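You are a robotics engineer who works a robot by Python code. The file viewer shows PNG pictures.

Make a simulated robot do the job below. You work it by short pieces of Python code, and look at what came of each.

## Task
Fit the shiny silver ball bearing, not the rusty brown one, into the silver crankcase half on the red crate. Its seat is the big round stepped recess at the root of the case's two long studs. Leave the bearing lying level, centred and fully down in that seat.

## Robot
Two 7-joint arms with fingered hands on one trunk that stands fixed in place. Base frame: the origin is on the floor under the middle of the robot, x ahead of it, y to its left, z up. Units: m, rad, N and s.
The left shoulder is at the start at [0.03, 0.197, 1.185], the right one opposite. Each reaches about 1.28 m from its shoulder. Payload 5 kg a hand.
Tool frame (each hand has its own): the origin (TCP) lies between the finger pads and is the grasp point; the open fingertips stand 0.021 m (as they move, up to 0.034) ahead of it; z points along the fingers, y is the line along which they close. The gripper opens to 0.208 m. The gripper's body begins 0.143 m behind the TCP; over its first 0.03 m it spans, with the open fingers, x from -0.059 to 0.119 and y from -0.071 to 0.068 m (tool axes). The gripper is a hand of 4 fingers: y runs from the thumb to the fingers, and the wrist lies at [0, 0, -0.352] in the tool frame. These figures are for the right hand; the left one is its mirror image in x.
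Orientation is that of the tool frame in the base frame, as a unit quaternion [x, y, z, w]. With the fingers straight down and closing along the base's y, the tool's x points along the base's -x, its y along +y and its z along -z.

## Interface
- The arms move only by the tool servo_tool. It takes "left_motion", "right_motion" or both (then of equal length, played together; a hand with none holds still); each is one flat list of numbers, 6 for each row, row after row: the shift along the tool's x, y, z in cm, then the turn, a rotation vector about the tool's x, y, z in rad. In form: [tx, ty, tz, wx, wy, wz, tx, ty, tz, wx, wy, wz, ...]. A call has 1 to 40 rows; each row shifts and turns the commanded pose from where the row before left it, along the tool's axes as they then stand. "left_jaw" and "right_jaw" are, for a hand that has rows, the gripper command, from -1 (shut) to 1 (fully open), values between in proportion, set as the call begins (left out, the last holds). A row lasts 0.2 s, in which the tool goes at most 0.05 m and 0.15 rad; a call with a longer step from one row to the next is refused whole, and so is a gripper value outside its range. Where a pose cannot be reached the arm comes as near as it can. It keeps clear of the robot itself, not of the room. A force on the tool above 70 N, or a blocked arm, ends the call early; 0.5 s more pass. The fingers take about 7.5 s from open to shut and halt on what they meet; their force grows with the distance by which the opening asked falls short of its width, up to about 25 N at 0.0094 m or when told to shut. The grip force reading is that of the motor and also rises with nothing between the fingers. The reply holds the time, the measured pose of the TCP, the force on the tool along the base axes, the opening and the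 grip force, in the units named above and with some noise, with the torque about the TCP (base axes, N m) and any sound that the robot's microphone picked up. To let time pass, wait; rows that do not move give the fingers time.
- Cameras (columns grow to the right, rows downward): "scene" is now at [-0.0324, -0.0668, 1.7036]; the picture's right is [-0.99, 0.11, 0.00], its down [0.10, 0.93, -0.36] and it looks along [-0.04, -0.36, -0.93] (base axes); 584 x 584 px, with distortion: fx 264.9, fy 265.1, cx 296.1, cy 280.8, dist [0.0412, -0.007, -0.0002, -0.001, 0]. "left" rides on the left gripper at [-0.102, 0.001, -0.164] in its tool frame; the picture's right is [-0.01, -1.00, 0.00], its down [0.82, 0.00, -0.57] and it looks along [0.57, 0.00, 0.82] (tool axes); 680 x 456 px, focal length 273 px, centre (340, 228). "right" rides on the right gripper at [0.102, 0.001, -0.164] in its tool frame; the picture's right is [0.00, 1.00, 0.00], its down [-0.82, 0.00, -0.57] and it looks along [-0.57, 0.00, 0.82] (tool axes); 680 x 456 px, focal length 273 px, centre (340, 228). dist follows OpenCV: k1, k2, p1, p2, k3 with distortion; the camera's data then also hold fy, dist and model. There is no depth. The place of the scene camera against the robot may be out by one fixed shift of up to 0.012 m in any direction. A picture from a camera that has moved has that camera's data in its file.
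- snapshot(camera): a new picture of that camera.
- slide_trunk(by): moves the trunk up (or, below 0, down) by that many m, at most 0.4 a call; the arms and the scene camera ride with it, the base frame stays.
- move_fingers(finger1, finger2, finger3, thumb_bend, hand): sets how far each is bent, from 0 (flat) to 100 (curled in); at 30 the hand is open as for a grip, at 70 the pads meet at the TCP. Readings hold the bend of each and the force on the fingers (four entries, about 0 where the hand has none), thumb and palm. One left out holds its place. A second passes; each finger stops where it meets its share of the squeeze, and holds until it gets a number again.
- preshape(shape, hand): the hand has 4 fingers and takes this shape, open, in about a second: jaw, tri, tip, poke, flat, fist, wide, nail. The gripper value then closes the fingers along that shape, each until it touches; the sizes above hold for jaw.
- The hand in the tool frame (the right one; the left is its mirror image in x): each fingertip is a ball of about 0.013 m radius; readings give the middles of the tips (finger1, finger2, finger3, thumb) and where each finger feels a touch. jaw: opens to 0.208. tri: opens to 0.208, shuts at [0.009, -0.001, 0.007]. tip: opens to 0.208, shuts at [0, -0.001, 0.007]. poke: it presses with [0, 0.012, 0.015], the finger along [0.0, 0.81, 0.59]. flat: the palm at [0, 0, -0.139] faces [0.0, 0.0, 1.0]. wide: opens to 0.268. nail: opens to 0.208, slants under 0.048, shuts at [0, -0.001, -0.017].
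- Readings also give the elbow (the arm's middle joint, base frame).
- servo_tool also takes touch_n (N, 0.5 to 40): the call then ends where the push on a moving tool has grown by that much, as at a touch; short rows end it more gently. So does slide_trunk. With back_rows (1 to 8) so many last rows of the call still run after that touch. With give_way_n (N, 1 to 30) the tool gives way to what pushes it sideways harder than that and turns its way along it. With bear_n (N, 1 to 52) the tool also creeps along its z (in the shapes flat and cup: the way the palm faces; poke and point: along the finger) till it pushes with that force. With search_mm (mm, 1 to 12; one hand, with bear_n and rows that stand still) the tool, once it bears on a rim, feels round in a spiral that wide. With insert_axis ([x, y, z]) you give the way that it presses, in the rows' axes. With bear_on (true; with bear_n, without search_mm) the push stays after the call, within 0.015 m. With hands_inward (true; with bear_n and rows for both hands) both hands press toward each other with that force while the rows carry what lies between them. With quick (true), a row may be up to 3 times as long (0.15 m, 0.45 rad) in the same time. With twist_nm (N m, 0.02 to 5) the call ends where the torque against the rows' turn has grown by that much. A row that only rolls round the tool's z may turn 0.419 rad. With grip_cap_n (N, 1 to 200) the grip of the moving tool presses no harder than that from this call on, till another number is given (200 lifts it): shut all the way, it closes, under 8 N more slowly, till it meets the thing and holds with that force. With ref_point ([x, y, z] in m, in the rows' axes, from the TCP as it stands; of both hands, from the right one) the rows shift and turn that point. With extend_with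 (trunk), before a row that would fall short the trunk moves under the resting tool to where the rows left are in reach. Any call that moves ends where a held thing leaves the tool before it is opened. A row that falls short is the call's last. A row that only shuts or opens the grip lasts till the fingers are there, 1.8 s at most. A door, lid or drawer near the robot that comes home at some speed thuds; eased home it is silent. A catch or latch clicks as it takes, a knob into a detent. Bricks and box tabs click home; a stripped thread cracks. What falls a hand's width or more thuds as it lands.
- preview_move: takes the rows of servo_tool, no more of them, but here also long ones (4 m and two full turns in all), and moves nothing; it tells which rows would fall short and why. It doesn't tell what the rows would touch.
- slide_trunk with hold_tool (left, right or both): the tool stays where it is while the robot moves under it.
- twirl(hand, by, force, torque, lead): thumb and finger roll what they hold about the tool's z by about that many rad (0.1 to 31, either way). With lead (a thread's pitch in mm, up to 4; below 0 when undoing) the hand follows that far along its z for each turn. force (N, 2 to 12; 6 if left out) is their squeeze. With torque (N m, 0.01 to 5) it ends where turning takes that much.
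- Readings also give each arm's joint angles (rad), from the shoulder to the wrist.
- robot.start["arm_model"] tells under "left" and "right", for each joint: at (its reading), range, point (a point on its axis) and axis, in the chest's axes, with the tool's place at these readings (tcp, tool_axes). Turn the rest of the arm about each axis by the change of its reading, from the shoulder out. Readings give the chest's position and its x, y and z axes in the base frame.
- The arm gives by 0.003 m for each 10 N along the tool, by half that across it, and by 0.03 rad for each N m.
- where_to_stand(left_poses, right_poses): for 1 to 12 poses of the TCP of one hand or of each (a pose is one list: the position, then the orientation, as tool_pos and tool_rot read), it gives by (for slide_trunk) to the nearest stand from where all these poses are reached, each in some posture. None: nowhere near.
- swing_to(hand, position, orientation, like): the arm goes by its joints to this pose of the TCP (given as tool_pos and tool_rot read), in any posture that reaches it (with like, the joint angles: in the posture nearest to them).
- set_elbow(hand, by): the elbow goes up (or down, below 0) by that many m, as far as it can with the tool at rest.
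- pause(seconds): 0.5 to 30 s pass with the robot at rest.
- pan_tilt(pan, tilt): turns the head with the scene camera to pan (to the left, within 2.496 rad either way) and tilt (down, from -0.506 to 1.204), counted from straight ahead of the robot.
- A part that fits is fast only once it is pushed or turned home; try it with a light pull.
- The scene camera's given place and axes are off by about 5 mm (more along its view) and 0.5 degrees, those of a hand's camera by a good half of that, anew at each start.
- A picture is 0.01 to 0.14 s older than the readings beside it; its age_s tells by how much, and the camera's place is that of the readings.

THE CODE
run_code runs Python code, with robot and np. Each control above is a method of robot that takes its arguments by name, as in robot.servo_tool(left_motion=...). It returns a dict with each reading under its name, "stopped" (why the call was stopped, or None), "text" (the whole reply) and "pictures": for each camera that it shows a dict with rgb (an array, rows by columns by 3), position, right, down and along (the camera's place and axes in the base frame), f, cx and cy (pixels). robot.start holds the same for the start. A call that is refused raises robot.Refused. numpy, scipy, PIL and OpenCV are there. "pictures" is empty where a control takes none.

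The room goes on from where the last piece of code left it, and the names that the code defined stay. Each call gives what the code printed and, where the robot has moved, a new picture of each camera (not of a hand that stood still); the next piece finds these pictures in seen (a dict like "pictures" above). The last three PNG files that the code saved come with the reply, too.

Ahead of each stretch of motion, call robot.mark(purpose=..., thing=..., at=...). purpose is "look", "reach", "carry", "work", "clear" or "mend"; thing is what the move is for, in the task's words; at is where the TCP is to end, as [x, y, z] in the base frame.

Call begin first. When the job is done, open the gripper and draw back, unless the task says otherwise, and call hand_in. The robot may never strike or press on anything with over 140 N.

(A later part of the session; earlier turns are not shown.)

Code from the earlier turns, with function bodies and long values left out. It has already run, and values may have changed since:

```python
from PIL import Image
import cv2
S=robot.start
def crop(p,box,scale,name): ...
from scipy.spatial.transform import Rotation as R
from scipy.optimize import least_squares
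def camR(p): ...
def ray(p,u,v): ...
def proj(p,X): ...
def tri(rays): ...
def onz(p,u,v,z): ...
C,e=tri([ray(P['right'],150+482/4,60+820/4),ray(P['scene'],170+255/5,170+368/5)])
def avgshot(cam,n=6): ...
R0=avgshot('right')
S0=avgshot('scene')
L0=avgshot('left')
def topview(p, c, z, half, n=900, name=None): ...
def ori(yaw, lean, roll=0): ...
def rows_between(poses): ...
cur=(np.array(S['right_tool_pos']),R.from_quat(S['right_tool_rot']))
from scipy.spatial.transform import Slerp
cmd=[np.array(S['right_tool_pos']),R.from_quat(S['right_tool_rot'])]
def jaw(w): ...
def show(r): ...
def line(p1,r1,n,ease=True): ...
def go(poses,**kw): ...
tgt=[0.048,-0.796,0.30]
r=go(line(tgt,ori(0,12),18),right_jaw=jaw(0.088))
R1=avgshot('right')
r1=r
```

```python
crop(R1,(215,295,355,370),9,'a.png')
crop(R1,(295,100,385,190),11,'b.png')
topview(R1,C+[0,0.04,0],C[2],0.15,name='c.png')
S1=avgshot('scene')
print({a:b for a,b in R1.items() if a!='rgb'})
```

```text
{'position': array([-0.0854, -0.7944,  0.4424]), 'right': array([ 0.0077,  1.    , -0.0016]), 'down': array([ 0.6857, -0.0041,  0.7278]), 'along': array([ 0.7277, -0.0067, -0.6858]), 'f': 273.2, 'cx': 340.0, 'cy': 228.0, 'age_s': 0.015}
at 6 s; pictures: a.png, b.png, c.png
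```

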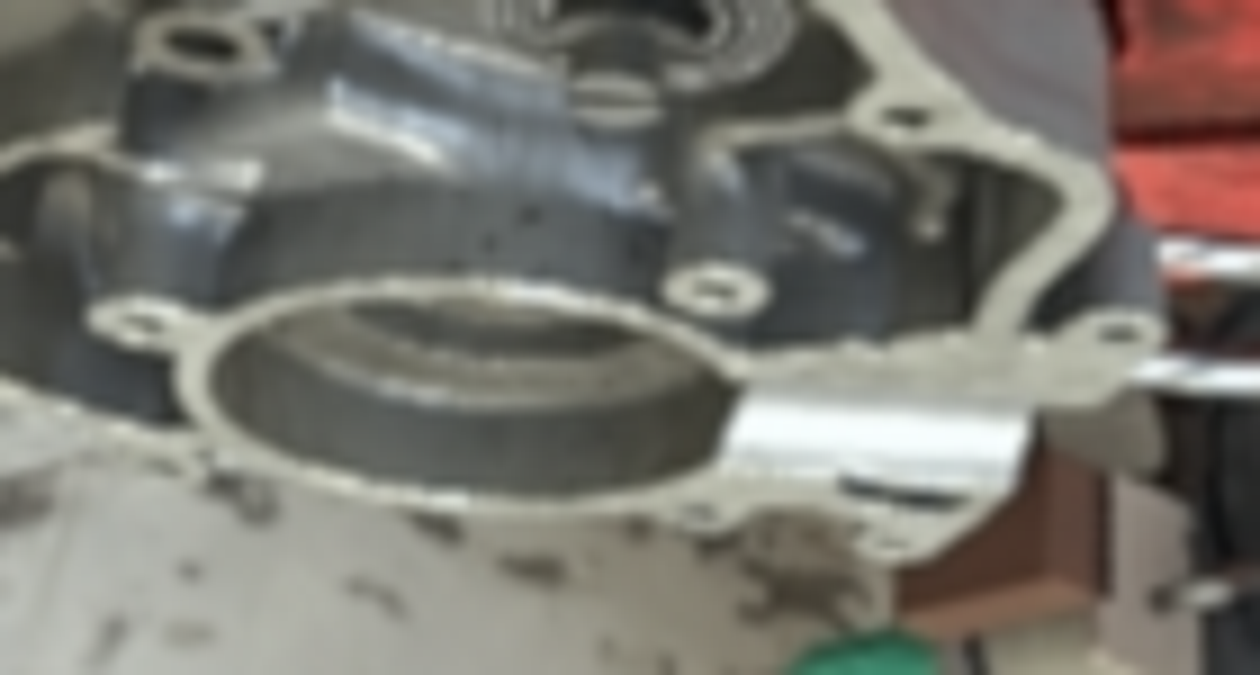

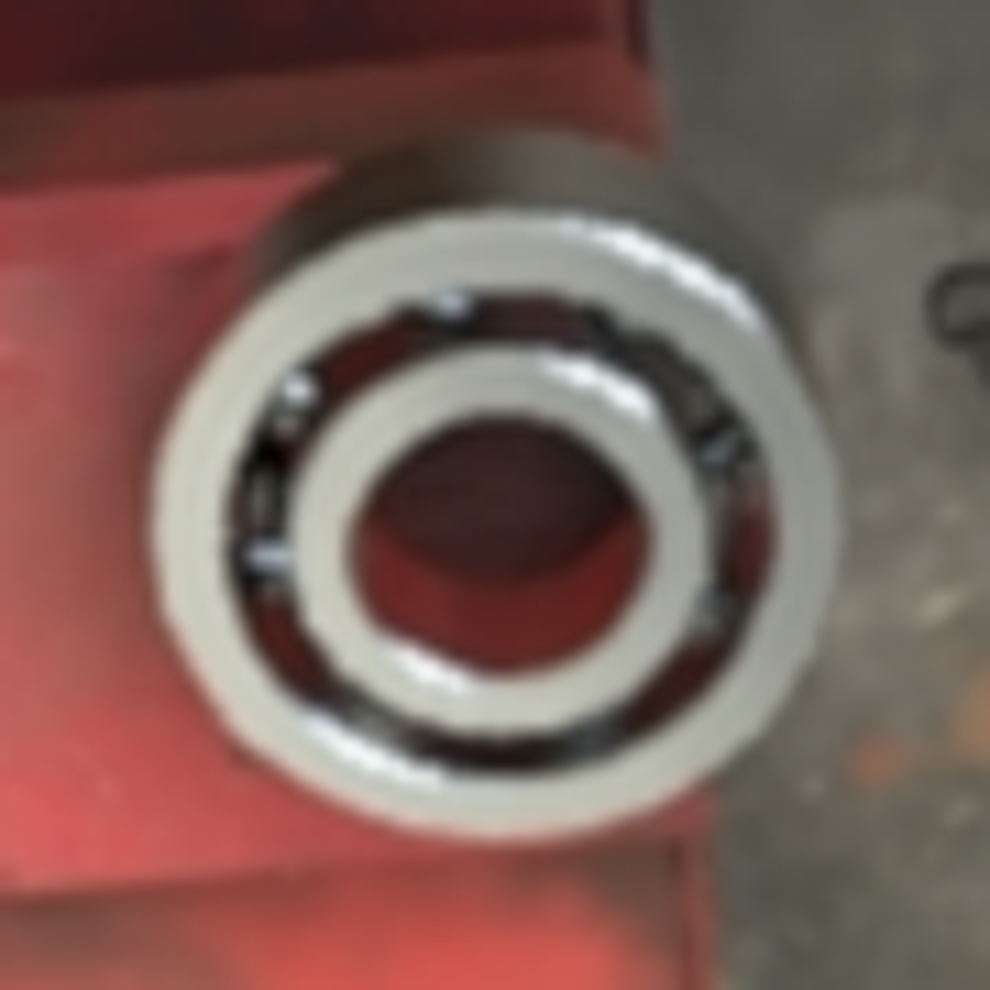

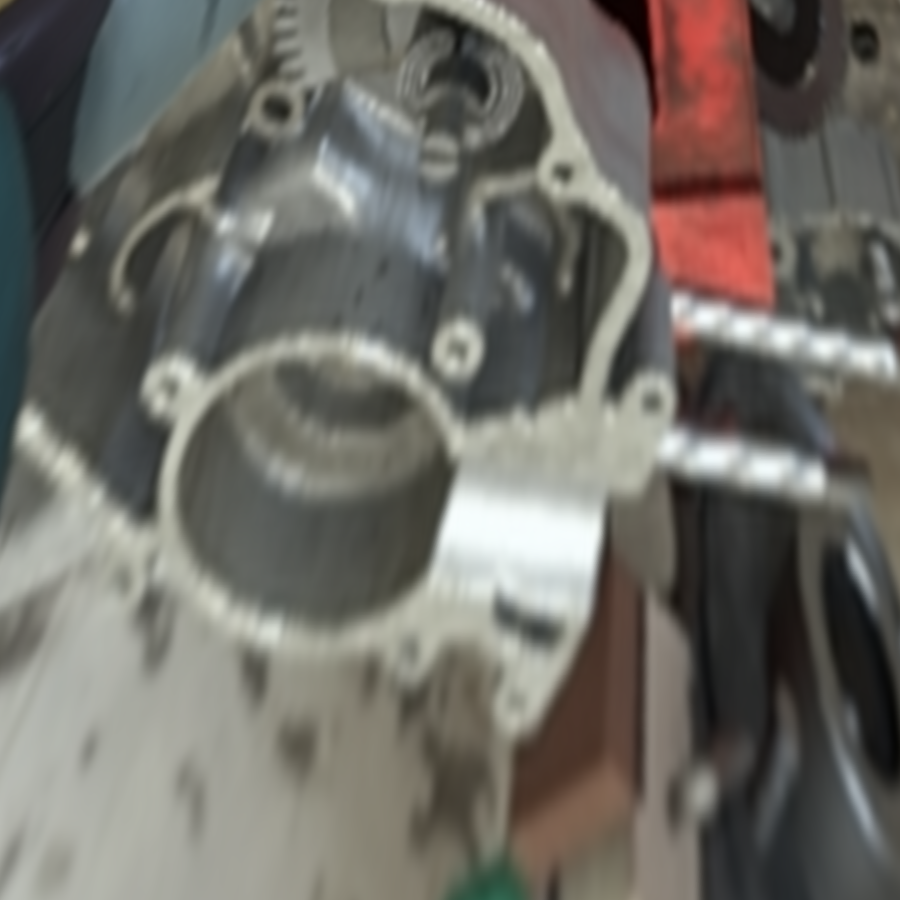

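```python
# bolt holes on the joint face
a0=lambda x,y:(225+x/10,220+y/10); a1=lambda x,y:(215+x/9,295+y/9)
for p,q in [((203,345),(143,322)),((652,298),(716,290)),((798,63),(908,118)),((968,360),(1118,332)),((793,689),(888,544)),((633,635),(700,512))]:
    print(tri([ray(R0,*a0(*p)),ray(R1,*a1(*q))]))
from scipy.ndimage import map_coordinates, gaussian_filter
def circ(c,r,n=72,rot=None,a=(0,360)):
    t=np.radians(np.linspace(a[0],a[1],n,endpoint=False)); d=np.c_[np.cos(t),np.sin(t),0*t]
    if rot is not None: d=rot.apply(d)
    return np.array(c)+r*d
def edges(p,c,r,sign,w=0.003,n=72,a=(0,360),rot=None,ch=None):
    g=np.asarray(p['rgb'],float); g=g[...,1] if ch is None else g@ch
    rs=np.linspace(r-w,r+w,61)
    uv=np.array([proj(p,circ(c,x,n,rot,a)) for x in rs])
    v=map_coordinates(g,[uv[...,1]-.5,uv[...,0]-.5],order=3)
    dv=sign*np.gradient(v,axis=0); i=dv.argmax(0); ok=(i>1)&(i<59)
    return uv[i,np.arange(n)][ok]
def onplane(p,uv,z): return np.array([onz(p,u,v,z) for u,v in uv])
def fitc(X):
    f=lambda q:np.hypot(X[:,0]-q[0],X[:,1]-q[1])-q[2]
    s=least_squares(f,[*X[:,:2].mean(0),0.03],loss='soft_l1',f_scale=0.0003); return s.x,np.median(abs(s.fun))
B1,e=tri([ray(R0,318.8,115.4),ray(R1,295+499/11,100+546/11),ray(L0,575+475/20,315+470/20)]);print(B1,e)
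for z in [0.21,0.214,0.218,0.222]:
    for p,uv in [(R0,(318.8,115.6)),(R1,(295+499/11,100+546/11))]:
        c=onz(p,*uv,z)
        print(z,fitc(onplane(p,edges(p,c,0.0285,-1),z)),fitc(onplane(p,edges(p,c,0.0125,1),z)))
Rt=R.from_quat(r1['right_tool_rot']);pt=np.array(r1['right_tool_pos'])
for u,v,x in [(445/2,438/2,0.017),(935/2,435/2,0.015),(255/2,557/2,0.02),(1075/2,553/2,0.016)]:
    o,d=ray(R1,u,v);o=Rt.inv().apply(o-pt);d=Rt.inv().apply(d);print(o+d*(x-o[0])/d[0])
```

```text
(array([ 0.3056492 , -0.95636576,  0.27868272]), [np.float64(0.0002437849578153374), np.float64(0.0002437849578150841)])
(array([ 0.29366604, -0.86247082,  0.27873849]), [np.float64(0.00024648803703341686), np.float64(0.000246488037033381)])
(array([ 0.23587006, -0.82816056,  0.27898116]), [np.float64(0.0004774454157077671), np.float64(0.00047744541570775073)])
(array([ 0.3105452 , -0.79914975,  0.27858983]), [np.float64(0.0003035867916576651), np.float64(0.00030358679165765133)])
(array([ 0.40733957, -0.84343523,  0.27943219]), [np.float64(0.0003901191307815425), np.float64(0.0003901191307816176)])
(array([ 0.38961619, -0.87733922,  0.27960086]), [np.float64(0.00013191726710664998), np.float64(0.00013191726710695326)])
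[ 0.04739625 -0.79485076  0.21843226] [np.float64(0.0028662666041194967), np.float64(0.0006133019304914119), np.float64(0.003376569387297275)]
0.21 (array([ 0.05247398, -0.79747057,  0.02921686]), np.float64(0.00014756099461330462)) (array([ 0.05242608, -0.79755701,  0.01225746]), np.float64(0.00014567622906813335))
0.21 (array([ 0.05307421, -0.79560056,  0.02993697]), np.float64(0.00024845006401783866)) (array([ 0.05300604, -0.79539987,  0.0127712 ]), np.float64(0.0001346046448650485))
0.214 (array([ 0.05157074, -0.79717951,  0.02898825]), np.float64(0.00013972264632147909)) (array([ 0.05152889, -0.79726025,  0.01215849]), np.float64(0.0001495286520443442))
0.214 (array([ 0.05067744, -0.79556975,  0.02941972]), np.float64(0.00023090843154838746)) (array([ 0.05062174, -0.79537578,  0.01255086]), np.float64(0.0001466567362631557))
0.218 (array([ 0.05067449, -0.79687667,  0.0287449 ]), np.float64(0.00013796461057988436)) (array([ 0.05064132, -0.79696779,  0.01205899]), np.float64(0.00014966711279429563))
0.218 (array([ 0.048297  , -0.79554416,  0.02891284]), np.float64(0.00022889354098629654)) (array([ 0.04824419, -0.79535669,  0.01232996]), np.float64(0.0001442273811104516))
0.222 (array([ 0.0497955 , -0.79659685,  0.02850956]), np.float64(0.00014697442634403757)) (array([ 0.04974872, -0.7966698 ,  0.01196091]), np.float64(0.0001456252462202082))
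0.222 (array([ 0.04592187, -0.79552099,  0.02839052]), np.float64(0.00022737603394376062)) (array([ 0.04586231, -0.79533071,  0.01210391]), np.float64(0.00013162962304653653))
[ 0.017      -0.0671343  -0.03281007]
[ 0.015       0.07629629 -0.02917887]
[ 0.02       -0.08868784 -0.08316273]
[ 0.016       0.08794224 -0.07878966]
at 6 s; pictures: none, as the robot has not moved
```

```python
def depth_below(p,uv_top,uv_bot,z):
    X=onz(p,*uv_top,z);o,d=ray(p,*uv_bot);t=np.linalg.norm((X-o)[:2])/np.linalg.norm(d[:2]);return z-(o+t*d)[2]
b=lambda x,y:(295+x/11,100+y/11)
print(depth_below(R1,b(500,208),b(500,130),0.214),depth_below(R1,b(500,678),b(500,585),0.214))
zt=0.279
for p in (R0,R1):
    c=[0.3375,-0.906,zt]
    print('rim',fitc(onplane(p,edges(p,c,0.0455,1,w=0.004,a=(120,400)),zt)))
def overlay(p,circs,box,sc,name,pts=[]):
    im=np.array(Image.fromarray(np.asarray(p['rgb']).astype('uint8')).crop(box).resize(((box[2]-box[0])*sc,(box[3]-box[1])*sc),Image.BICUBIC))
    for X,col in circs:
        for u,v in proj(p,X): cv2.circle(im,(int((u-box[0])*sc),int((v-box[1])*sc)),2,col,-1)
    Image.fromarray(im).save(name)
cc=np.array([0.3378,-0.9062,zt])
cs=[(circ(cc,0.0458),(255,0,0)),(circ(cc-[0,0,0.018],0.0458),(0,255,0)),(circ(cc-[0,0,0.02],0.0295),(255,255,0)),(circ(cc-[0,0,0.027],0.0295),(0,255,255)),(circ(cc-[0,0,0.027],0.015),(255,0,255))]
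overlay(R0,cs,(240,238,305,292),16,'a.png');overlay(R1,cs,(225,315,315,360),13,'b.png')
def ballout(p,c,r,n=48):
    d=c-p['position'];d/=np.linalg.norm(d);a=np.cross(d,[1,0,0.1]);a/=np.linalg.norm(a);b_=np.cross(d,a);t=np.linspace(0,2*np.pi,n)
    return c+r*(np.outer(np.cos(t),a)+np.outer(np.sin(t),b_))
ft=pt+Rt.apply(r1['right_fingertips'])
overlay(R1,[(ballout(R1,ft[1],0.0128),(255,0,0)),(ballout(R1,ft[3],0.0148),(255,0,0))],(190,170,500,280),4,'c.png')
```

```text
0.013919744601850415 0.015174369048683634
rim (array([ 0.33945836, -0.90777651,  0.04498909]), np.float64(0.00024123273096279124))
rim (array([ 0.33965896, -0.90847187,  0.04512412]), np.float64(0.0005045234511148501))
at 6 s; pictures: a.png, b.png, c.png
```

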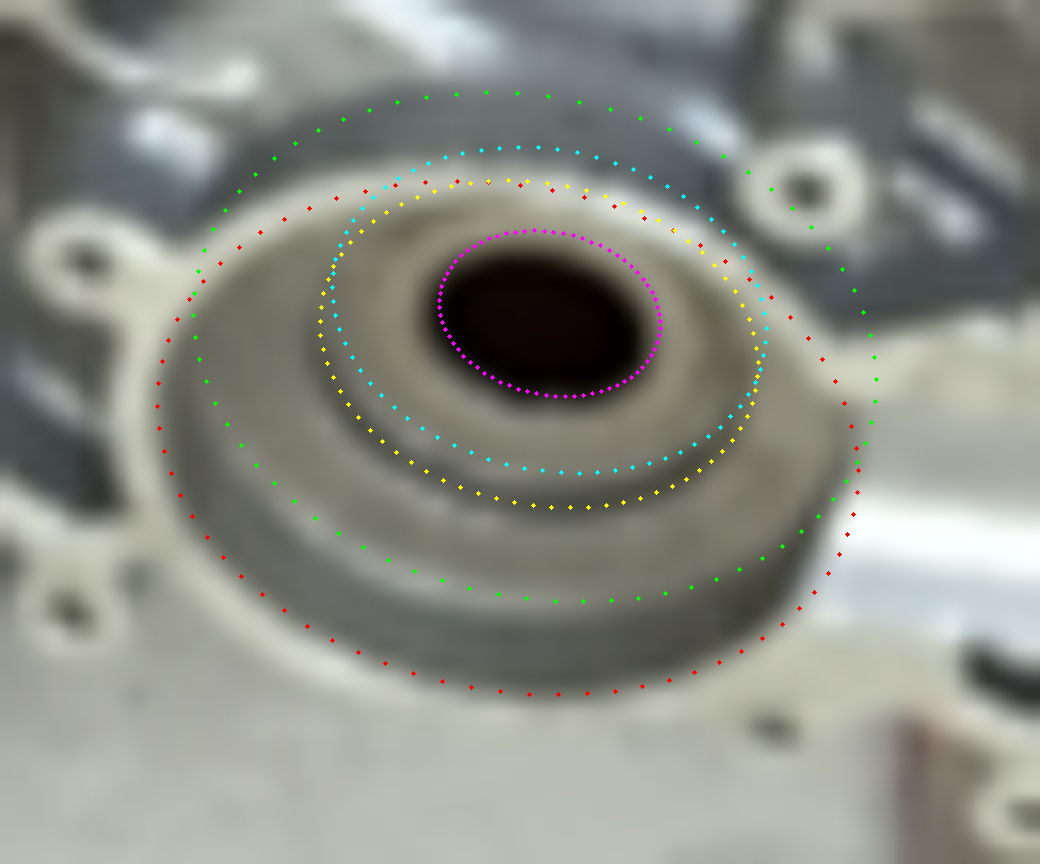

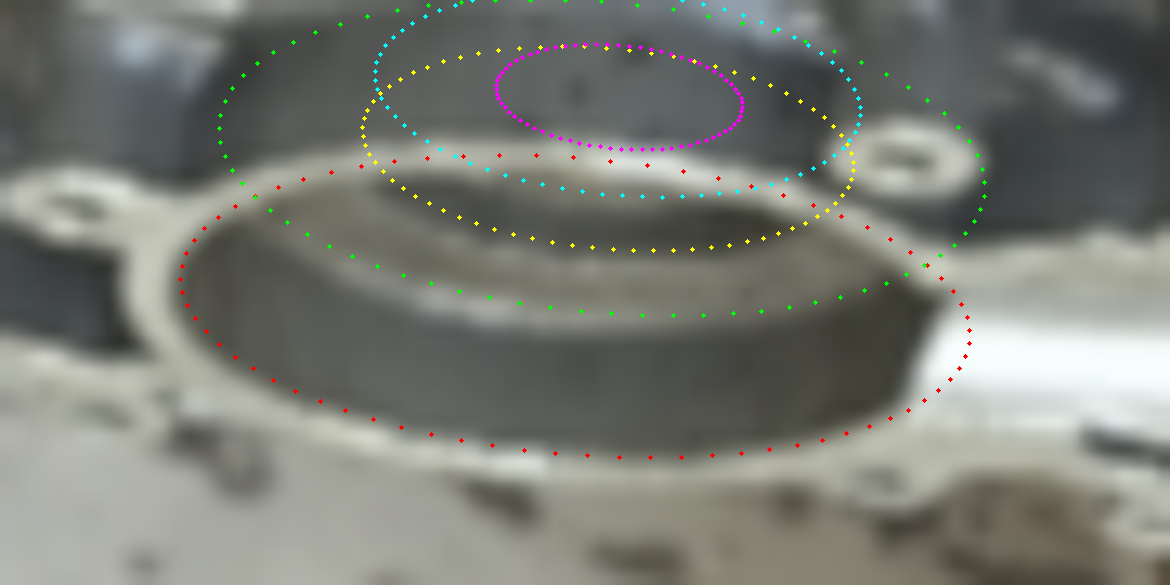

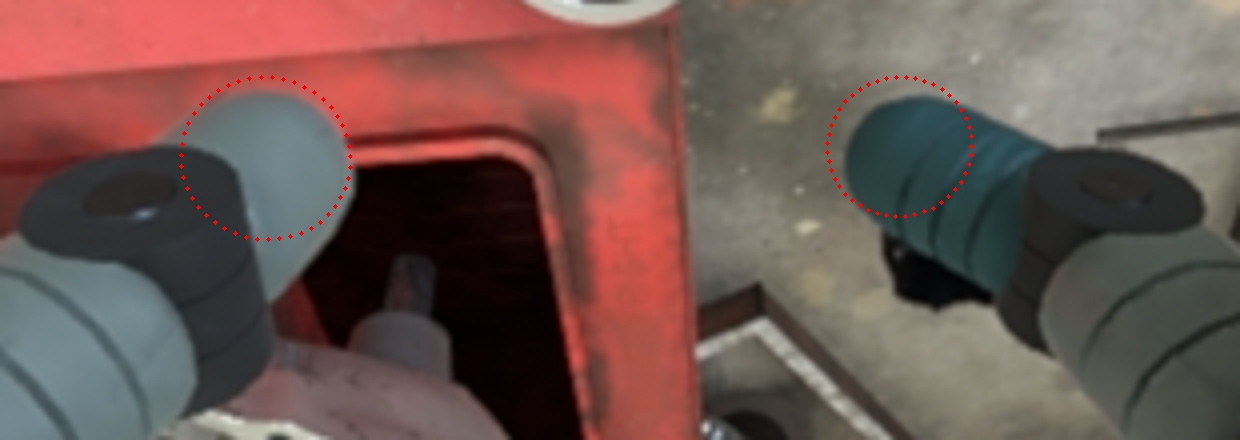

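```python
for yaw,lean in [(-12,12),(-12,15),(-12,18),(-12,21),(-12,24)]:
    pv=robot.preview_move(right_motion=rows_between([tuple(cmd),([0.049,-0.797,0.22],ori(yaw,lean)),([0.06,-0.8,0.33],ori(yaw,lean)),([0.342,-0.895,0.33],ori(yaw,lean)),([0.342,-0.895,0.28],ori(yaw,lean)),([0.342,-0.91,0.27],ori(yaw,lean))]))
    print(yaw,lean,pv['text'].split('\n')[0][:300])
# studs' ends
print(tri([ray(R0,150+880/4,60+822/4),ray(R1,806/2,659/2)]),tri([ray(R0,150+836/4,60+878/4),ray(R1,770/2,678/2)]))
# fingertip outlines
def ball_edge_pts(p,c,r,angs,w=6):
    uv0=proj(p,c)[0]+[3,3.5]; rp=r*p['f']/((c-p['position'])@p['along'])
    g=np.asarray(p['rgb'],float); out=[]
    for a in np.radians(angs):
        rs=np.linspace(rp-w*.6,rp+w*.6,49); u=uv0[0]+rs*np.cos(a); v=uv0[1]-rs*np.sin(a)
        val=np.array([map_coordinates(g[...,k],[v-.5,u-.5],order=3) for k in range(3)])
        i=np.linalg.norm(np.gradient(val,axis=1),axis=0).argmax(); out.append((u[i],v[i]))
    return np.array(out)
for c,rr,angs in [(ft[1],0.0128,np.arange(70,235,8)),(ft[3],0.0148,np.arange(-25,125,8))]:
    E=ball_edge_pts(R1,c,rr,angs); D=np.array([ray(R1,*e)[1] for e in E]); dist=np.linalg.norm(c-R1['position'])
    f=lambda q:np.linalg.norm(np.cross(D,ray(R1,q[0],q[1])[1]),axis=1)*dist-q[2]
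    s=least_squares(f,[*proj(R1,c)[0],rr],loss='soft_l1',f_scale=0.0003,x_scale=[1,1,.001]);print(s.x,proj(R1,c),np.abs(s.fun).mean())
ch=np.array([np.sin(np.radians(12)),np.cos(np.radians(12)),0]); cp=np.array([ch[1],-ch[0],0])
cc=np.array([0.3395,-0.908,zt])
def notch(dep,hw=0.021):
    Rr=(hw**2+dep**2)/(2*dep); s=np.linspace(-hw,hw,25); z=Rr-dep-np.sqrt(np.maximum(Rr**2-s**2,0))
    return cc+np.outer(s,cp)+np.outer(np.sqrt(0.045**2-s**2),ch)+np.outer(z,[0,0,1])
cs=[(notch(0.008),(255,0,0)),(notch(0.014),(0,255,0)),(notch(0.0209),(0,0,255))]
overlay(R0,cs,(270,245,330,295),18,'a.png');overlay(R1,cs,(275,320,340,360),18,'b.png')
```

```text
-12 12 right hand would fall short: row 5 (row 5: the arm is stretched; short by 0.005 m and 0.0 rad; no clear posture reaches the last pose from here; it does with the tool turned by [-0.506, 0.105, -0.105] rad about the base axes; with extend_with the robot looks for a place from which the rows are in re
-12 15 every row is in reach
-12 18 every row is in reach
-12 21 every row is in reach
-12 24 every row is in reach
(array([ 0.35942231, -0.69451325,  0.25461694]), [np.float64(0.000604941390133277), np.float64(0.0006049413901330476)]) (array([ 0.40625354, -0.71796891,  0.25189403]), [np.float64(0.0001380790756108701), np.float64(0.0001380790756105824)])
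[4.18610213e+02 2.11160804e+02 1.25326970e-02] [[414.63306433 206.80301995]] 7.802712095724853e-05
[2.56373810e+02 2.14620324e+02 1.57974263e-02] [[256.92564232 209.730539  ]] 0.0001685188614854191
at 6 s; pictures: scene, a.png, b.png
```

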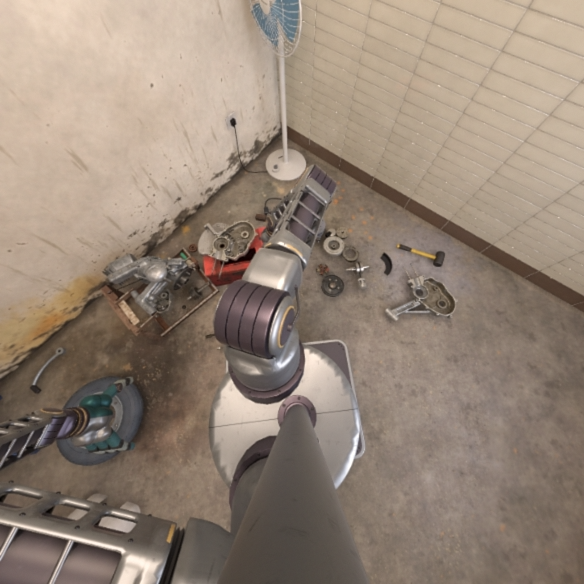

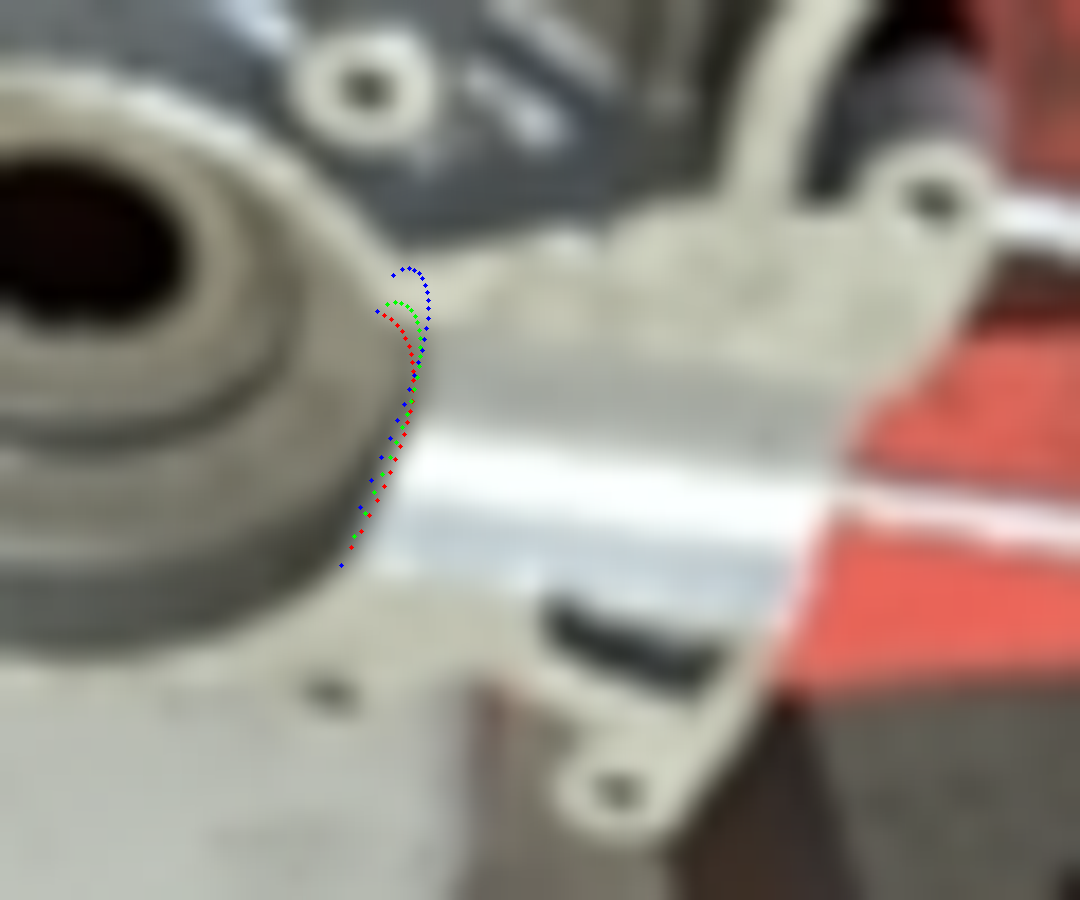

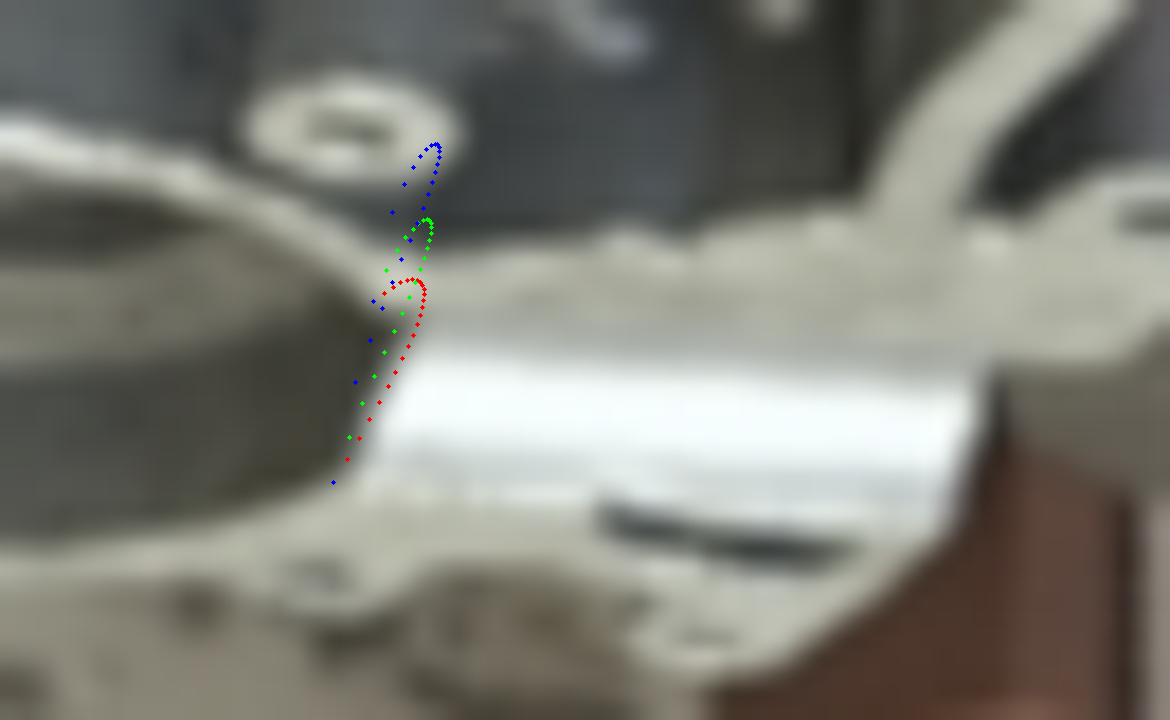

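```python
def tool_pt(p,r,u,v,x):
    Rt=R.from_quat(r['right_tool_rot']);pt=np.array(r['right_tool_pos'])
    o,d=ray(p,u,v);o=Rt.inv().apply(o-pt);d=Rt.inv().apply(d);return o+d*(x-o[0])/d[0]
print(tool_pt(R1,r1,418.6,211.2,-0.002),tool_pt(R1,r1,256.4,214.6,-0.002))
fe,te=tool_pt(R1,r1,418.6,211.2,-0.002),tool_pt(R1,r1,256.4,214.6,-0.002)
mid=np.array([-0.002,((fe[1]-0.0125)+(te[1]+0.0158))/2,te[2]]);print(mid)
Bt=np.array([0.0502,-0.7955,0.215])
LEAN=17
g=Bt-ori(0,LEAN).apply(mid);print(g)
robot.mark(purpose='reach',thing='shiny silver ball bearing',at=list(map(float,g)))
r=go(line(g+[-0.0007,0.0003,0.008],ori(0,LEAN),8),right_jaw=jaw(0.074));show(r)
R2=avgshot('right'); r2=r
crop(R2,(230,150,450,270),6,'a.png')
```

```text
[-0.002       0.0583186   0.00585985] [-0.002      -0.05972916  0.00209653]
[-0.002       0.00094472  0.00209653]
[ 0.04767442 -0.79644472  0.21642018]
t 7.8
stopped None
right_tool_pos [0.0481, -0.7953, 0.2285]
right_tool_rot [-0.001, 0.989, 0.001, 0.147]
right_wrist_force [0.1, -0.3, -0.5]
right_ft_torque [-0.01, 0.03, -0.03]
right_width 0.0746
right_finger_force 0.1
right_bend [0.0, 56.0, 0.0, 56.0]
right_finger forces [0.0, 0.0, 0.1, 0.0, 0.0, 0.0]
right_fingertips [[0.0366, 0.1637, -0.0188], [0.0007, 0.0492, 0.0079], [-0.037, 0.164, -0.0185], [0.0, -0.0518, 0.0062]]
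right_joint angles [2.07, 1.778, 0.935, 0.918, -1.059, 0.525, -2.997]
trunk travel left (down, up) [-0.037, 0.453]
at 8 s; pictures: scene, right, a.png
```

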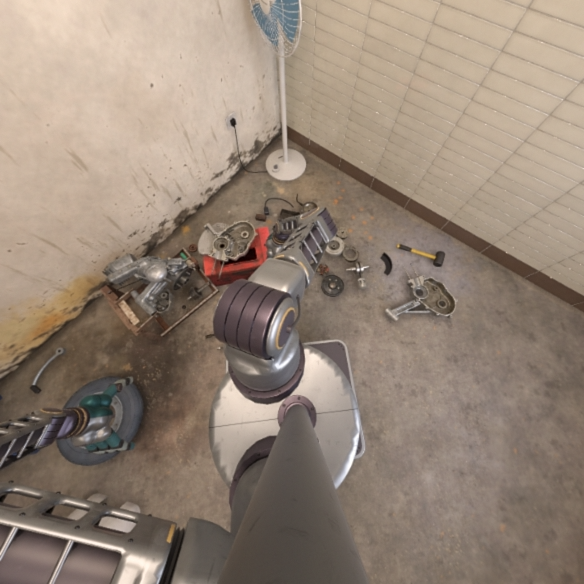

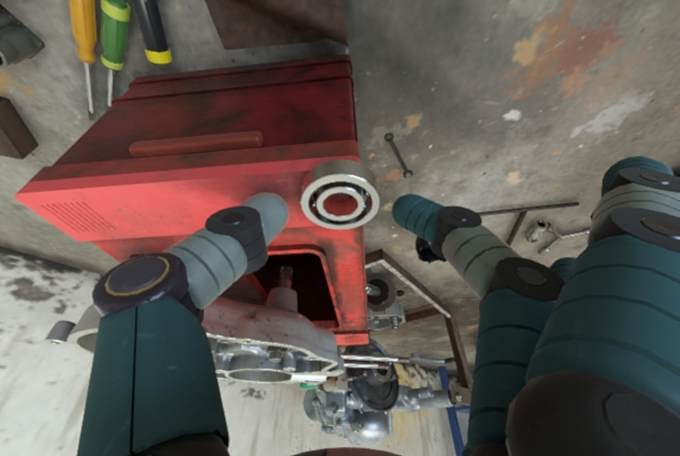

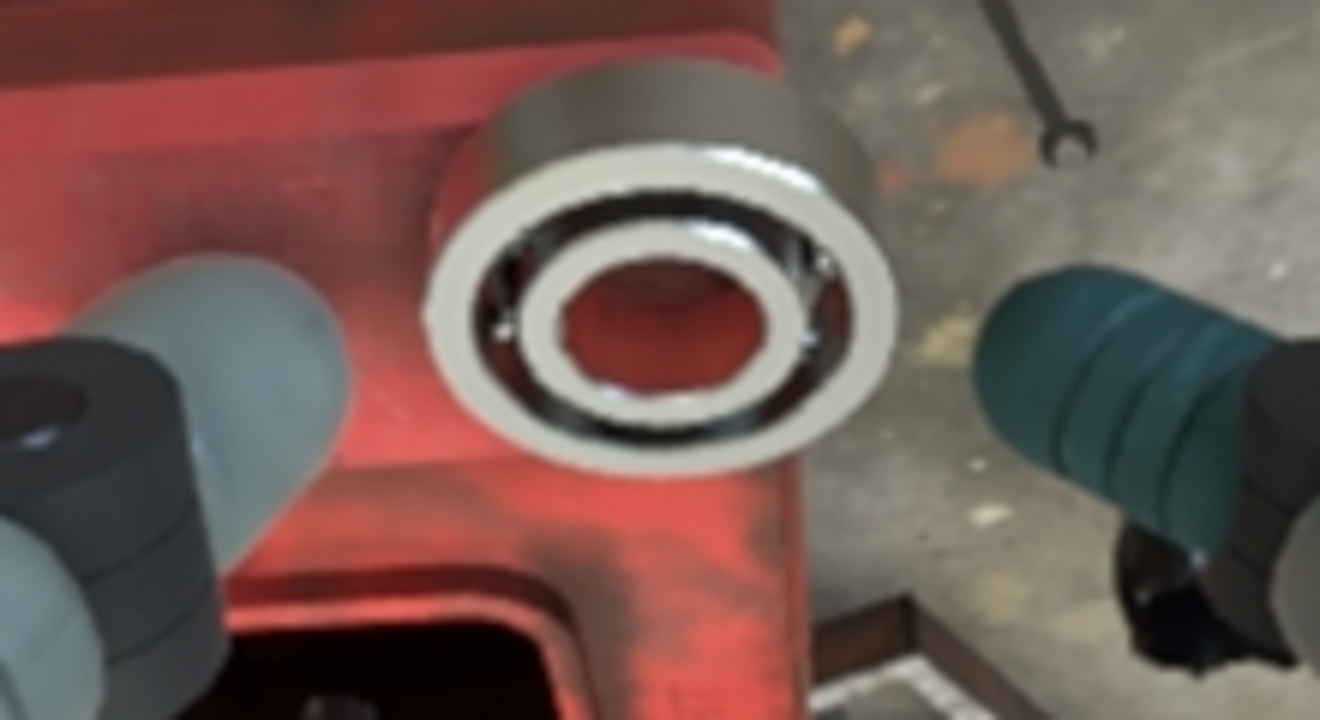

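```python
for z in [0.21,0.214,0.218]:
    for p,uv in [(R1,(295+499/11,100+546/11)),(R2,(230+662/6,150+330/6))]:
        c=onz(p,*uv,z)
        print(z,fitc(onplane(p,edges(p,c,0.029,-1),z))[0].round(4),fitc(onplane(p,edges(p,c,0.0125,1),z))[0].round(4))
b=lambda x,y:(230+x/6,150+y/6)
print(depth_below(R2,b(662,143),b(662,57),0.214),depth_below(R2,b(662,395),b(662,310),0.214))
print([onz(R2,*b(*q),0.199).round(4) for q in [(0,160),(460,125),(350,468),(800,450)]])
def tips_seen(p,r):
    Rt=R.from_quat(r['right_tool_rot']);ft=np.array(r['right_tool_pos'])+Rt.apply(r['right_fingertips']);out=[]
    for c,rr,angs in [(ft[1],0.0128,np.arange(70,235,8)),(ft[3],0.0148,np.arange(-25,125,8))]:
        E=ball_edge_pts(p,c,rr,angs); D=np.array([ray(p,*e)[1] for e in E]); dist=np.linalg.norm(c-p['position'])
        f=lambda q:np.linalg.norm(np.cross(D,ray(p,q[0],q[1])[1]),axis=1)*dist-q[2]
        s=least_squares(f,[*proj(p,c)[0],rr],loss='soft_l1',f_scale=0.0003,x_scale=[1,1,.001]);out.append((tool_pt(p,r,s.x[0],s.x[1],-0.002),s.x))
    return out
print(tips_seen(R2,r2))
print(tool_pt(R2,r2,233,218,0.017),tool_pt(R2,r2,459,216,0.015))
crop(R2,(205,335,365,400),8,'a.png')
```

```text
0.21 [ 0.0531 -0.7956  0.0299] [ 0.053  -0.7954  0.0128]
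0.21 [ 0.0593 -0.796   0.0309] [ 0.0592 -0.7959  0.0134]
0.214 [ 0.0507 -0.7956  0.0294] [ 0.0506 -0.7954  0.0126]
0.214 [ 0.055  -0.796   0.0301] [ 0.055  -0.7959  0.013 ]
0.218 [ 0.0483 -0.7955  0.0289] [ 0.0482 -0.7954  0.0123]
0.218 [ 0.0508 -0.796   0.0292] [ 0.0507 -0.7959  0.0126]
0.015295595264039008 0.01554342302964204
[array([ 0.0392, -0.8785,  0.199 ]), array([ 0.0341, -0.8206,  0.199 ]), array([ 0.1016, -0.8443,  0.199 ]), array([ 0.0978, -0.7749,  0.199 ])]
[(array([-0.002     ,  0.04971756,  0.00560822]), array([4.09666738e+02, 2.11328863e+02, 1.25630372e-02])), (array([-0.002     , -0.05302903,  0.00367403]), array([2.68027765e+02, 2.13607020e+02, 1.54114864e-02]))]
[ 0.017      -0.06265805 -0.03168204] [ 0.015       0.06947209 -0.02788494]
at 8 s; pictures: a.png
```

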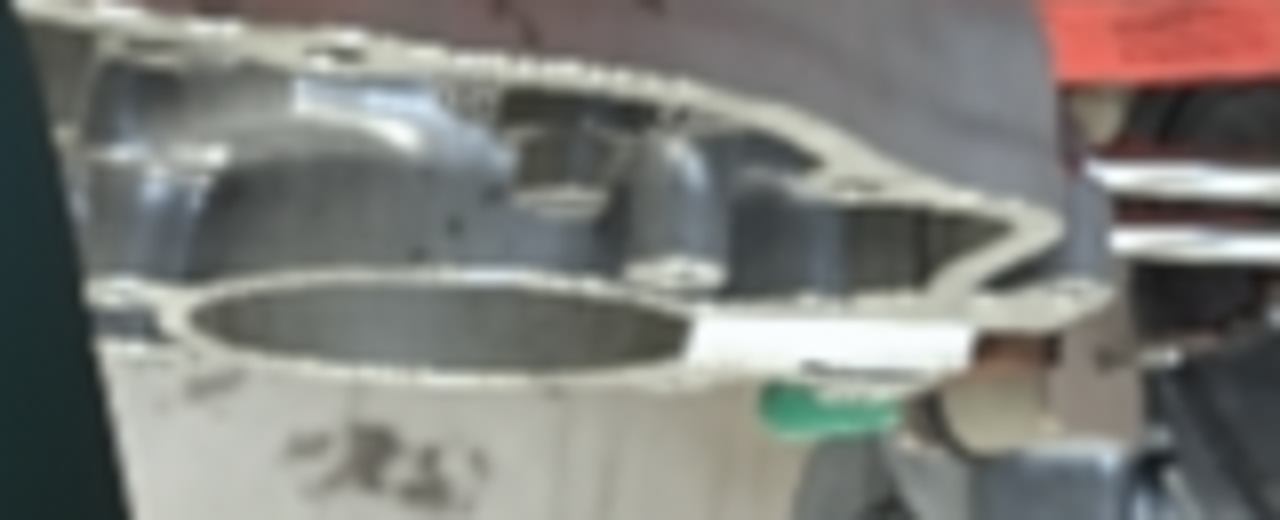

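```python
from scipy.sparse import lil_matrix
sift=cv2.SIFT_create(contrastThreshold=0.015)
def feats(p):
    if 'kp' not in p:
        g=cv2.resize(np.asarray(p['rgb'],'float32').mean(2),None,fx=2,fy=2,interpolation=cv2.INTER_CUBIC).clip(0,255).astype('uint8')
        k,d=sift.detectAndCompute(g,None); p['kp']=(np.array([x.pt for x in k])+0.25)/2; p['des']=d
    return p['kp'],p['des']
def match(p,q):
    a,da=feats(p);b_,db=feats(q);out=[]
    for m,n in cv2.BFMatcher().knnMatch(da,db,k=2):
        if m.distance<0.72*n.distance:
            u,v=a[m.queryIdx],b_[m.trainIdx]
            if np.linalg.norm(u-v)<1.5: continue
            X,e=tri([ray(p,*u),ray(q,*v)])
            if -0.04<X[2]<0.32 and np.linalg.norm(proj(p,X)[0]-u)<3 and np.linalg.norm(proj(q,X)[0]-v)<3 and np.linalg.norm(X-p['position'])<1.5: out.append((u,v))
    return out
def adj(p,he,d):
    M=camR(p); U,_,Vt=np.linalg.svd(M); M=U@Vt
    q=dict(p); q['position']=p['position']+M@he[:3]+d[:3]
    M=R.from_rotvec(d[3:]).as_matrix()@M@R.from_rotvec(he[3:]).as_matrix(); q['right'],q['down'],q['along']=M.T
    return q
def dirs(p,uv):
    d=np.c_[(uv[:,0]-p['cx'])/p['f'],(uv[:,1]-p['cy'])/p['f'],np.ones(len(uv))]@camR(p).T; return d/np.linalg.norm(d,axis=1)[:,None]
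def BA(Ps,pairs=None):
    n=len(Ps); pairs=pairs or [(i,j) for i in range(n) for j in range(i+1,n)]
    Ms={k:np.array(match(Ps[k[0]],Ps[k[1]])) for k in pairs}; Ms={k:v for k,v in Ms.items() if len(v)>5}; print({k:len(v) for k,v in Ms.items()})
    def f(x):
        Q=[adj(p,x[:6],x[6+6*i:12+6*i]) for i,p in enumerate(Ps)];res=[]
        for (i,j),m in Ms.items():
            a,b_=dirs(Q[i],m[:,0]),dirs(Q[j],m[:,1]);t=Q[j]['position']-Q[i]['position'];t/=np.linalg.norm(t)
            e=np.sum(np.cross(a,b_)*t,1)/np.sqrt(np.sum(np.cross(t,a)**2,1)+np.sum(np.cross(t,b_)**2,1))*273/0.25
            res.append(np.sign(e)*np.sqrt(4*np.log1p(e**2/4)))
        res.append(x[:6]/np.array([.002]*3+[.004]*3));res.append(x[6:]/np.tile([.0007]*3+[.002]*3,n))
        return np.concatenate(res)
    s=least_squares(f,np.zeros(6+6*n),x_scale=0.001);print((s.x.reshape(-1,6)*1000).round(1),np.median(abs(s.fun)))
    return [adj(p,s.x[:6],s.x[6+6*i:12+6*i]) for i,p in enumerate(Ps)]
Q=BA([R0,R1,R2])
for z in [0.214,0.218,0.222]:
    for p,uv in zip(Q,[(318.8,115.6),(295+499/11,100+546/11),(230+662/6,150+330/6)]):
        c=onz(p,*uv,z)
        print(z,fitc(onplane(p,edges(p,c,0.029,-1),z))[0].round(4),fitc(onplane(p,edges(p,c,0.0125,1),z))[0].round(4))
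print(tool_pt(Q[2],r2,409.67,211.33,0),tool_pt(Q[2],r2,268.03,213.6,0))
```

```text
{(0, 1): 234, (0, 2): 87, (1, 2): 413}
[[ 0.  -0.6  0.7  4.6  1.8  1.1]
 [-0.5  0.2  0.1  0.5  2.1 -1.9]
 [ 0.6 -0.7 -0.1  1.2  0.   0.8]
 [-0.   0.5  0.1 -1.7 -1.   1. ]] 0.28387597999082137
0.214 [ 0.0472 -0.7957  0.0289] [ 0.0472 -0.7958  0.0121]
0.214 [ 0.0493 -0.7953  0.0292] [ 0.0493 -0.7951  0.0124]
0.214 [ 0.0532 -0.7952  0.0297] [ 0.0531 -0.795   0.0129]
0.218 [ 0.0463 -0.7954  0.0286] [ 0.0463 -0.7955  0.012 ]
0.218 [ 0.047  -0.7953  0.0287] [ 0.0469 -0.7951  0.0122]
0.218 [ 0.0489 -0.7952  0.0289] [ 0.0489 -0.795   0.0125]
0.222 [ 0.0455 -0.7952  0.0284] [ 0.0455 -0.7952  0.0119]
0.222 [ 0.0446 -0.7953  0.0281] [ 0.0446 -0.7951  0.012 ]
0.222 [ 0.0447 -0.7952  0.028 ] [ 0.0446 -0.7951  0.0121]
[0.         0.049981   0.00477955] [ 0.         -0.05150074  0.00269277]
at 8 s; pictures: none, as the robot has not moved
```

```python
cmd[0],cmd[1]=np.array(r2['right_tool_pos']),R.from_quat(r2['right_tool_rot'])
tgt=[0.0443,-0.7957,0.2250]
robot.mark(purpose='reach',thing='shiny silver ball bearing',at=tgt)
r=go(line(tgt,ori(-9,LEAN),5),touch_n=2.5,right_jaw=jaw(0.065));show(r)
R3=avgshot('right'); r3=r
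crop(R3,(230,150,450,270),6,'a.png')
he=np.array([0,-0.6,0.7,4.6,1.8,1.1])/1000
def cal(p): return adj(p,he,np.zeros(6))
q=cal(R3)
for z in [0.219,0.221,0.223]: print(z,fitc(onplane(q,edges(q,[0.0455,-0.7952,0.221],0.028,-1),z))[0].round(4),fitc(onplane(q,edges(q,[0.0455,-0.7952,0.221],0.012,1),z))[0].round(4))
Rt=R.from_quat(r['right_tool_rot'])
for t_,s_ in tips_seen(R3,r3): 
    t_=tool_pt(q,r3,s_[0],s_[1],0);print(t_,s_,np.array(r['right_tool_pos'])+Rt.apply(t_))
```

```text
t 9.4
stopped stopped in row 5 (right hand): the force on the tool changed by as much as was asked; the commanded pose now lies on the row's line, as far along as the tool got
right_tool_pos [0.0449, -0.7963, 0.2247]
right_tool_rot [0.066, 0.986, -0.014, 0.15]
right_wrist_force [0.3, 1.1, 1.9]
right_ft_torque [-0.14, 0.01, 0.0]
right_width 0.0649
right_finger_force 0.1
right_bend [0.0, 57.0, 0.0, 58.0]
right_finger forces [0.1, 0.1, 0.0, 0.1, 1.9, 0.0]
right_fingertips [[0.0369, 0.1638, -0.0197], [-0.0007, 0.0449, 0.0076], [-0.0368, 0.1634, -0.02], [-0.0001, -0.0481, 0.0056]]
right_joint angles [2.086, 1.759, 0.88, 0.974, -1.056, 0.424, -2.834]
trunk travel left (down, up) [-0.037, 0.453]
0.219 [ 0.0476 -0.7975  0.0286] [ 0.0476 -0.7974  0.0124]
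0.221 [ 0.0454 -0.7972  0.0282] [ 0.0454 -0.7971  0.0123]
0.223 [ 0.0432 -0.7968  0.0278] [ 0.0432 -0.7968  0.0121]
[0.         0.04449177 0.00252701] [4.03789388e+02 2.11217438e+02 1.27536565e-02] [ 0.05162544 -0.75233348  0.22194012]
[ 0.         -0.04701888 -0.01374726] [2.71303817e+02 2.24435524e+02 2.35991331e-02] [ 0.03453409 -0.84223827  0.23819017]
at 10 s; pictures: scene, right, a.png
```

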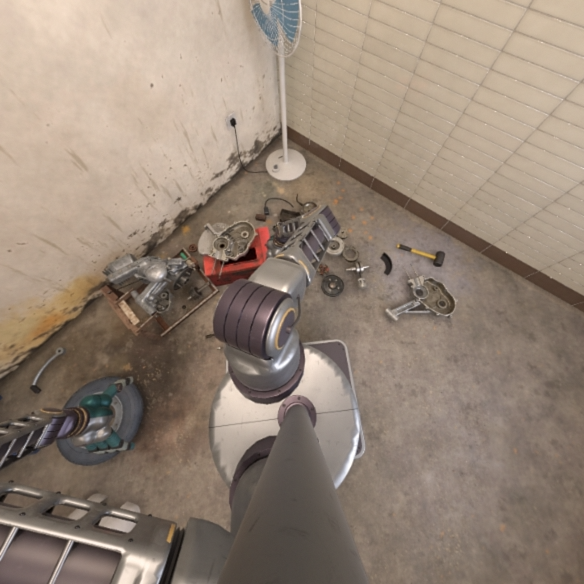

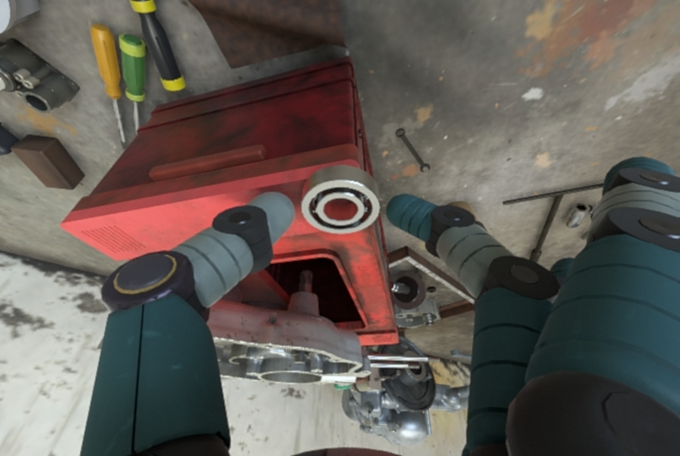

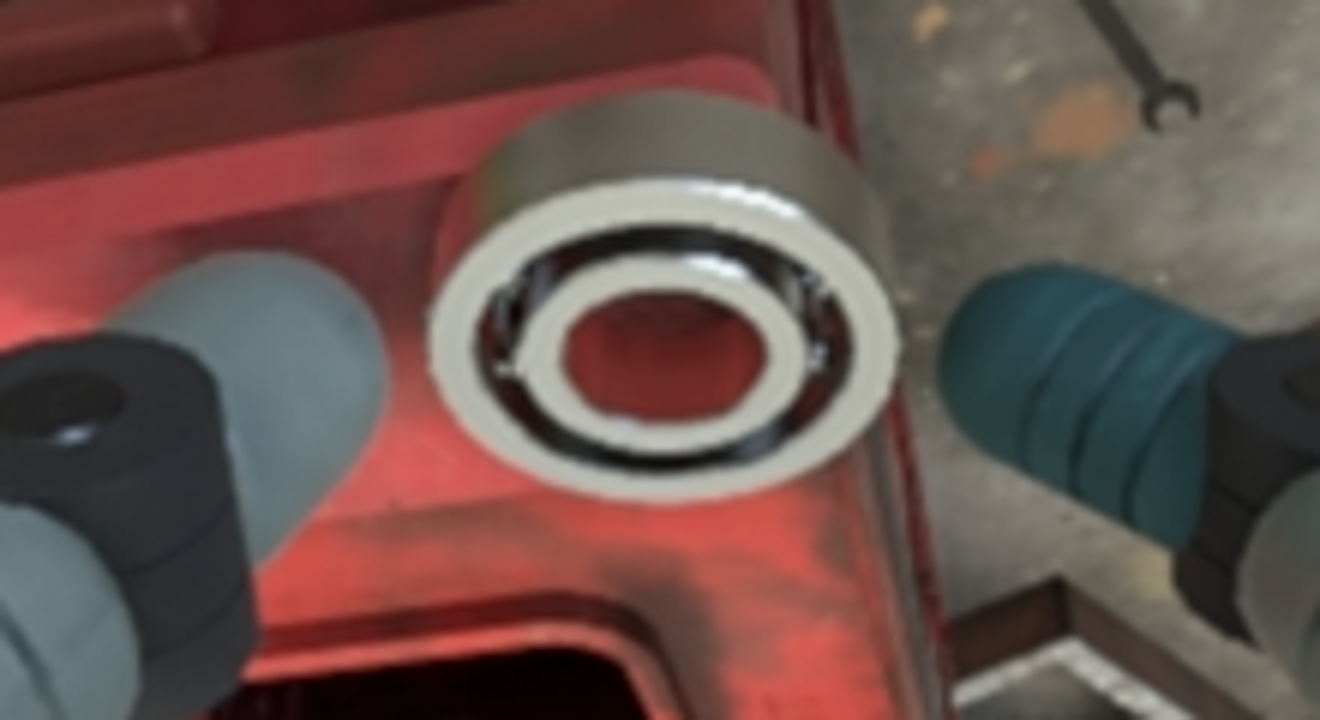

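```python
tgt=cmd[0]+[-0.0024,0.0004,0.0006]
robot.mark(purpose='reach',thing='shiny silver ball bearing',at=list(map(float,tgt)))
ps=line(tgt,cmd[1],1); ps+= [ps[-1]]*5
r=go(ps,right_jaw=-1,grip_cap_n=14);print(r['text'])
R4=avgshot('right'); r4=r
crop(R4,(230,150,450,270),6,'a.png')
```

```text
t: 11.3
left_tool_pos: [0.65, -0.0462, 0.5152]
left_tool_rot: [0.0, 1.0, 0.001, -0.001]
left_wrist_force: [-0.4, 0.3, 0.2]
left_mean force: [-0.25, -0.23, -0.03]
left_ft_torque: [0.02, 0.03, -0.01]
left_width: 0.208
left_finger_force: 0.1
left_shape: jaw
left_bend: [30.0, 30.0, 30.0, 30.0]
left_finger forces: [0.0, 0.0, 0.0, 0.0, 0.0, 0.0]
left_fingertips: [[-0.0366, 0.1168, 0.0084], [-0.0009, 0.1165, 0.0079], [0.0369, 0.1168, 0.0078], [0.0003, -0.1197, 0.0056]]
left_joint angles: [-0.442, 1.44, -0.335, 1.491, 0.024, 0.351, 1.923]
left_elbow: [0.4695, 0.026, 1.2686]
right_tool_pos: [0.0439, -0.7957, 0.2246]
right_tool_rot: [0.071, 0.986, -0.013, 0.148]
right_wrist_force: [0.1, 0.2, 2.0]
right_mean force: [-0.16, -1.38, 2.8]
right_ft_torque: [-0.2, 0.04, 0.0]
right_width: 0.0498
right_finger_force: 14.1
right_shape: tip
right_bend: [15.0, 61.0, 15.0, 61.0]
right_finger forces: [0.0, 12.0, 0.1, 0.1, 15.4, 0.1]
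right_fingertips: [[0.0374, 0.1405, -0.0029], [-0.0003, 0.0367, 0.0089], [-0.0374, 0.1404, -0.0021], [0.0003, -0.0394, 0.0052]]
right_touch: [-, [0.0005, 0.0277, 0.0085], -, [0.0029, -0.0307, 0.0124]]
right_joint angles: [2.087, 1.758, 0.878, 0.974, -1.052, 0.426, -2.829]
right_elbow: [-0.1713, -0.5556, 0.9307]
right joints allow a turn about the tool's z of: [6.283, -0.175]
trunk travel left (down, up): [-0.037, 0.453]
chest position: [0.0025, -0.0035, 1.1827]
chest axes: [[1.0, 0.0, -0.002], [0.0, 1.0, 0.003], [0.002, -0.003, 1.0]]
head pan, tilt: [-1.677, 1.201]
at 11 s; pictures: scene, right, a.png
```

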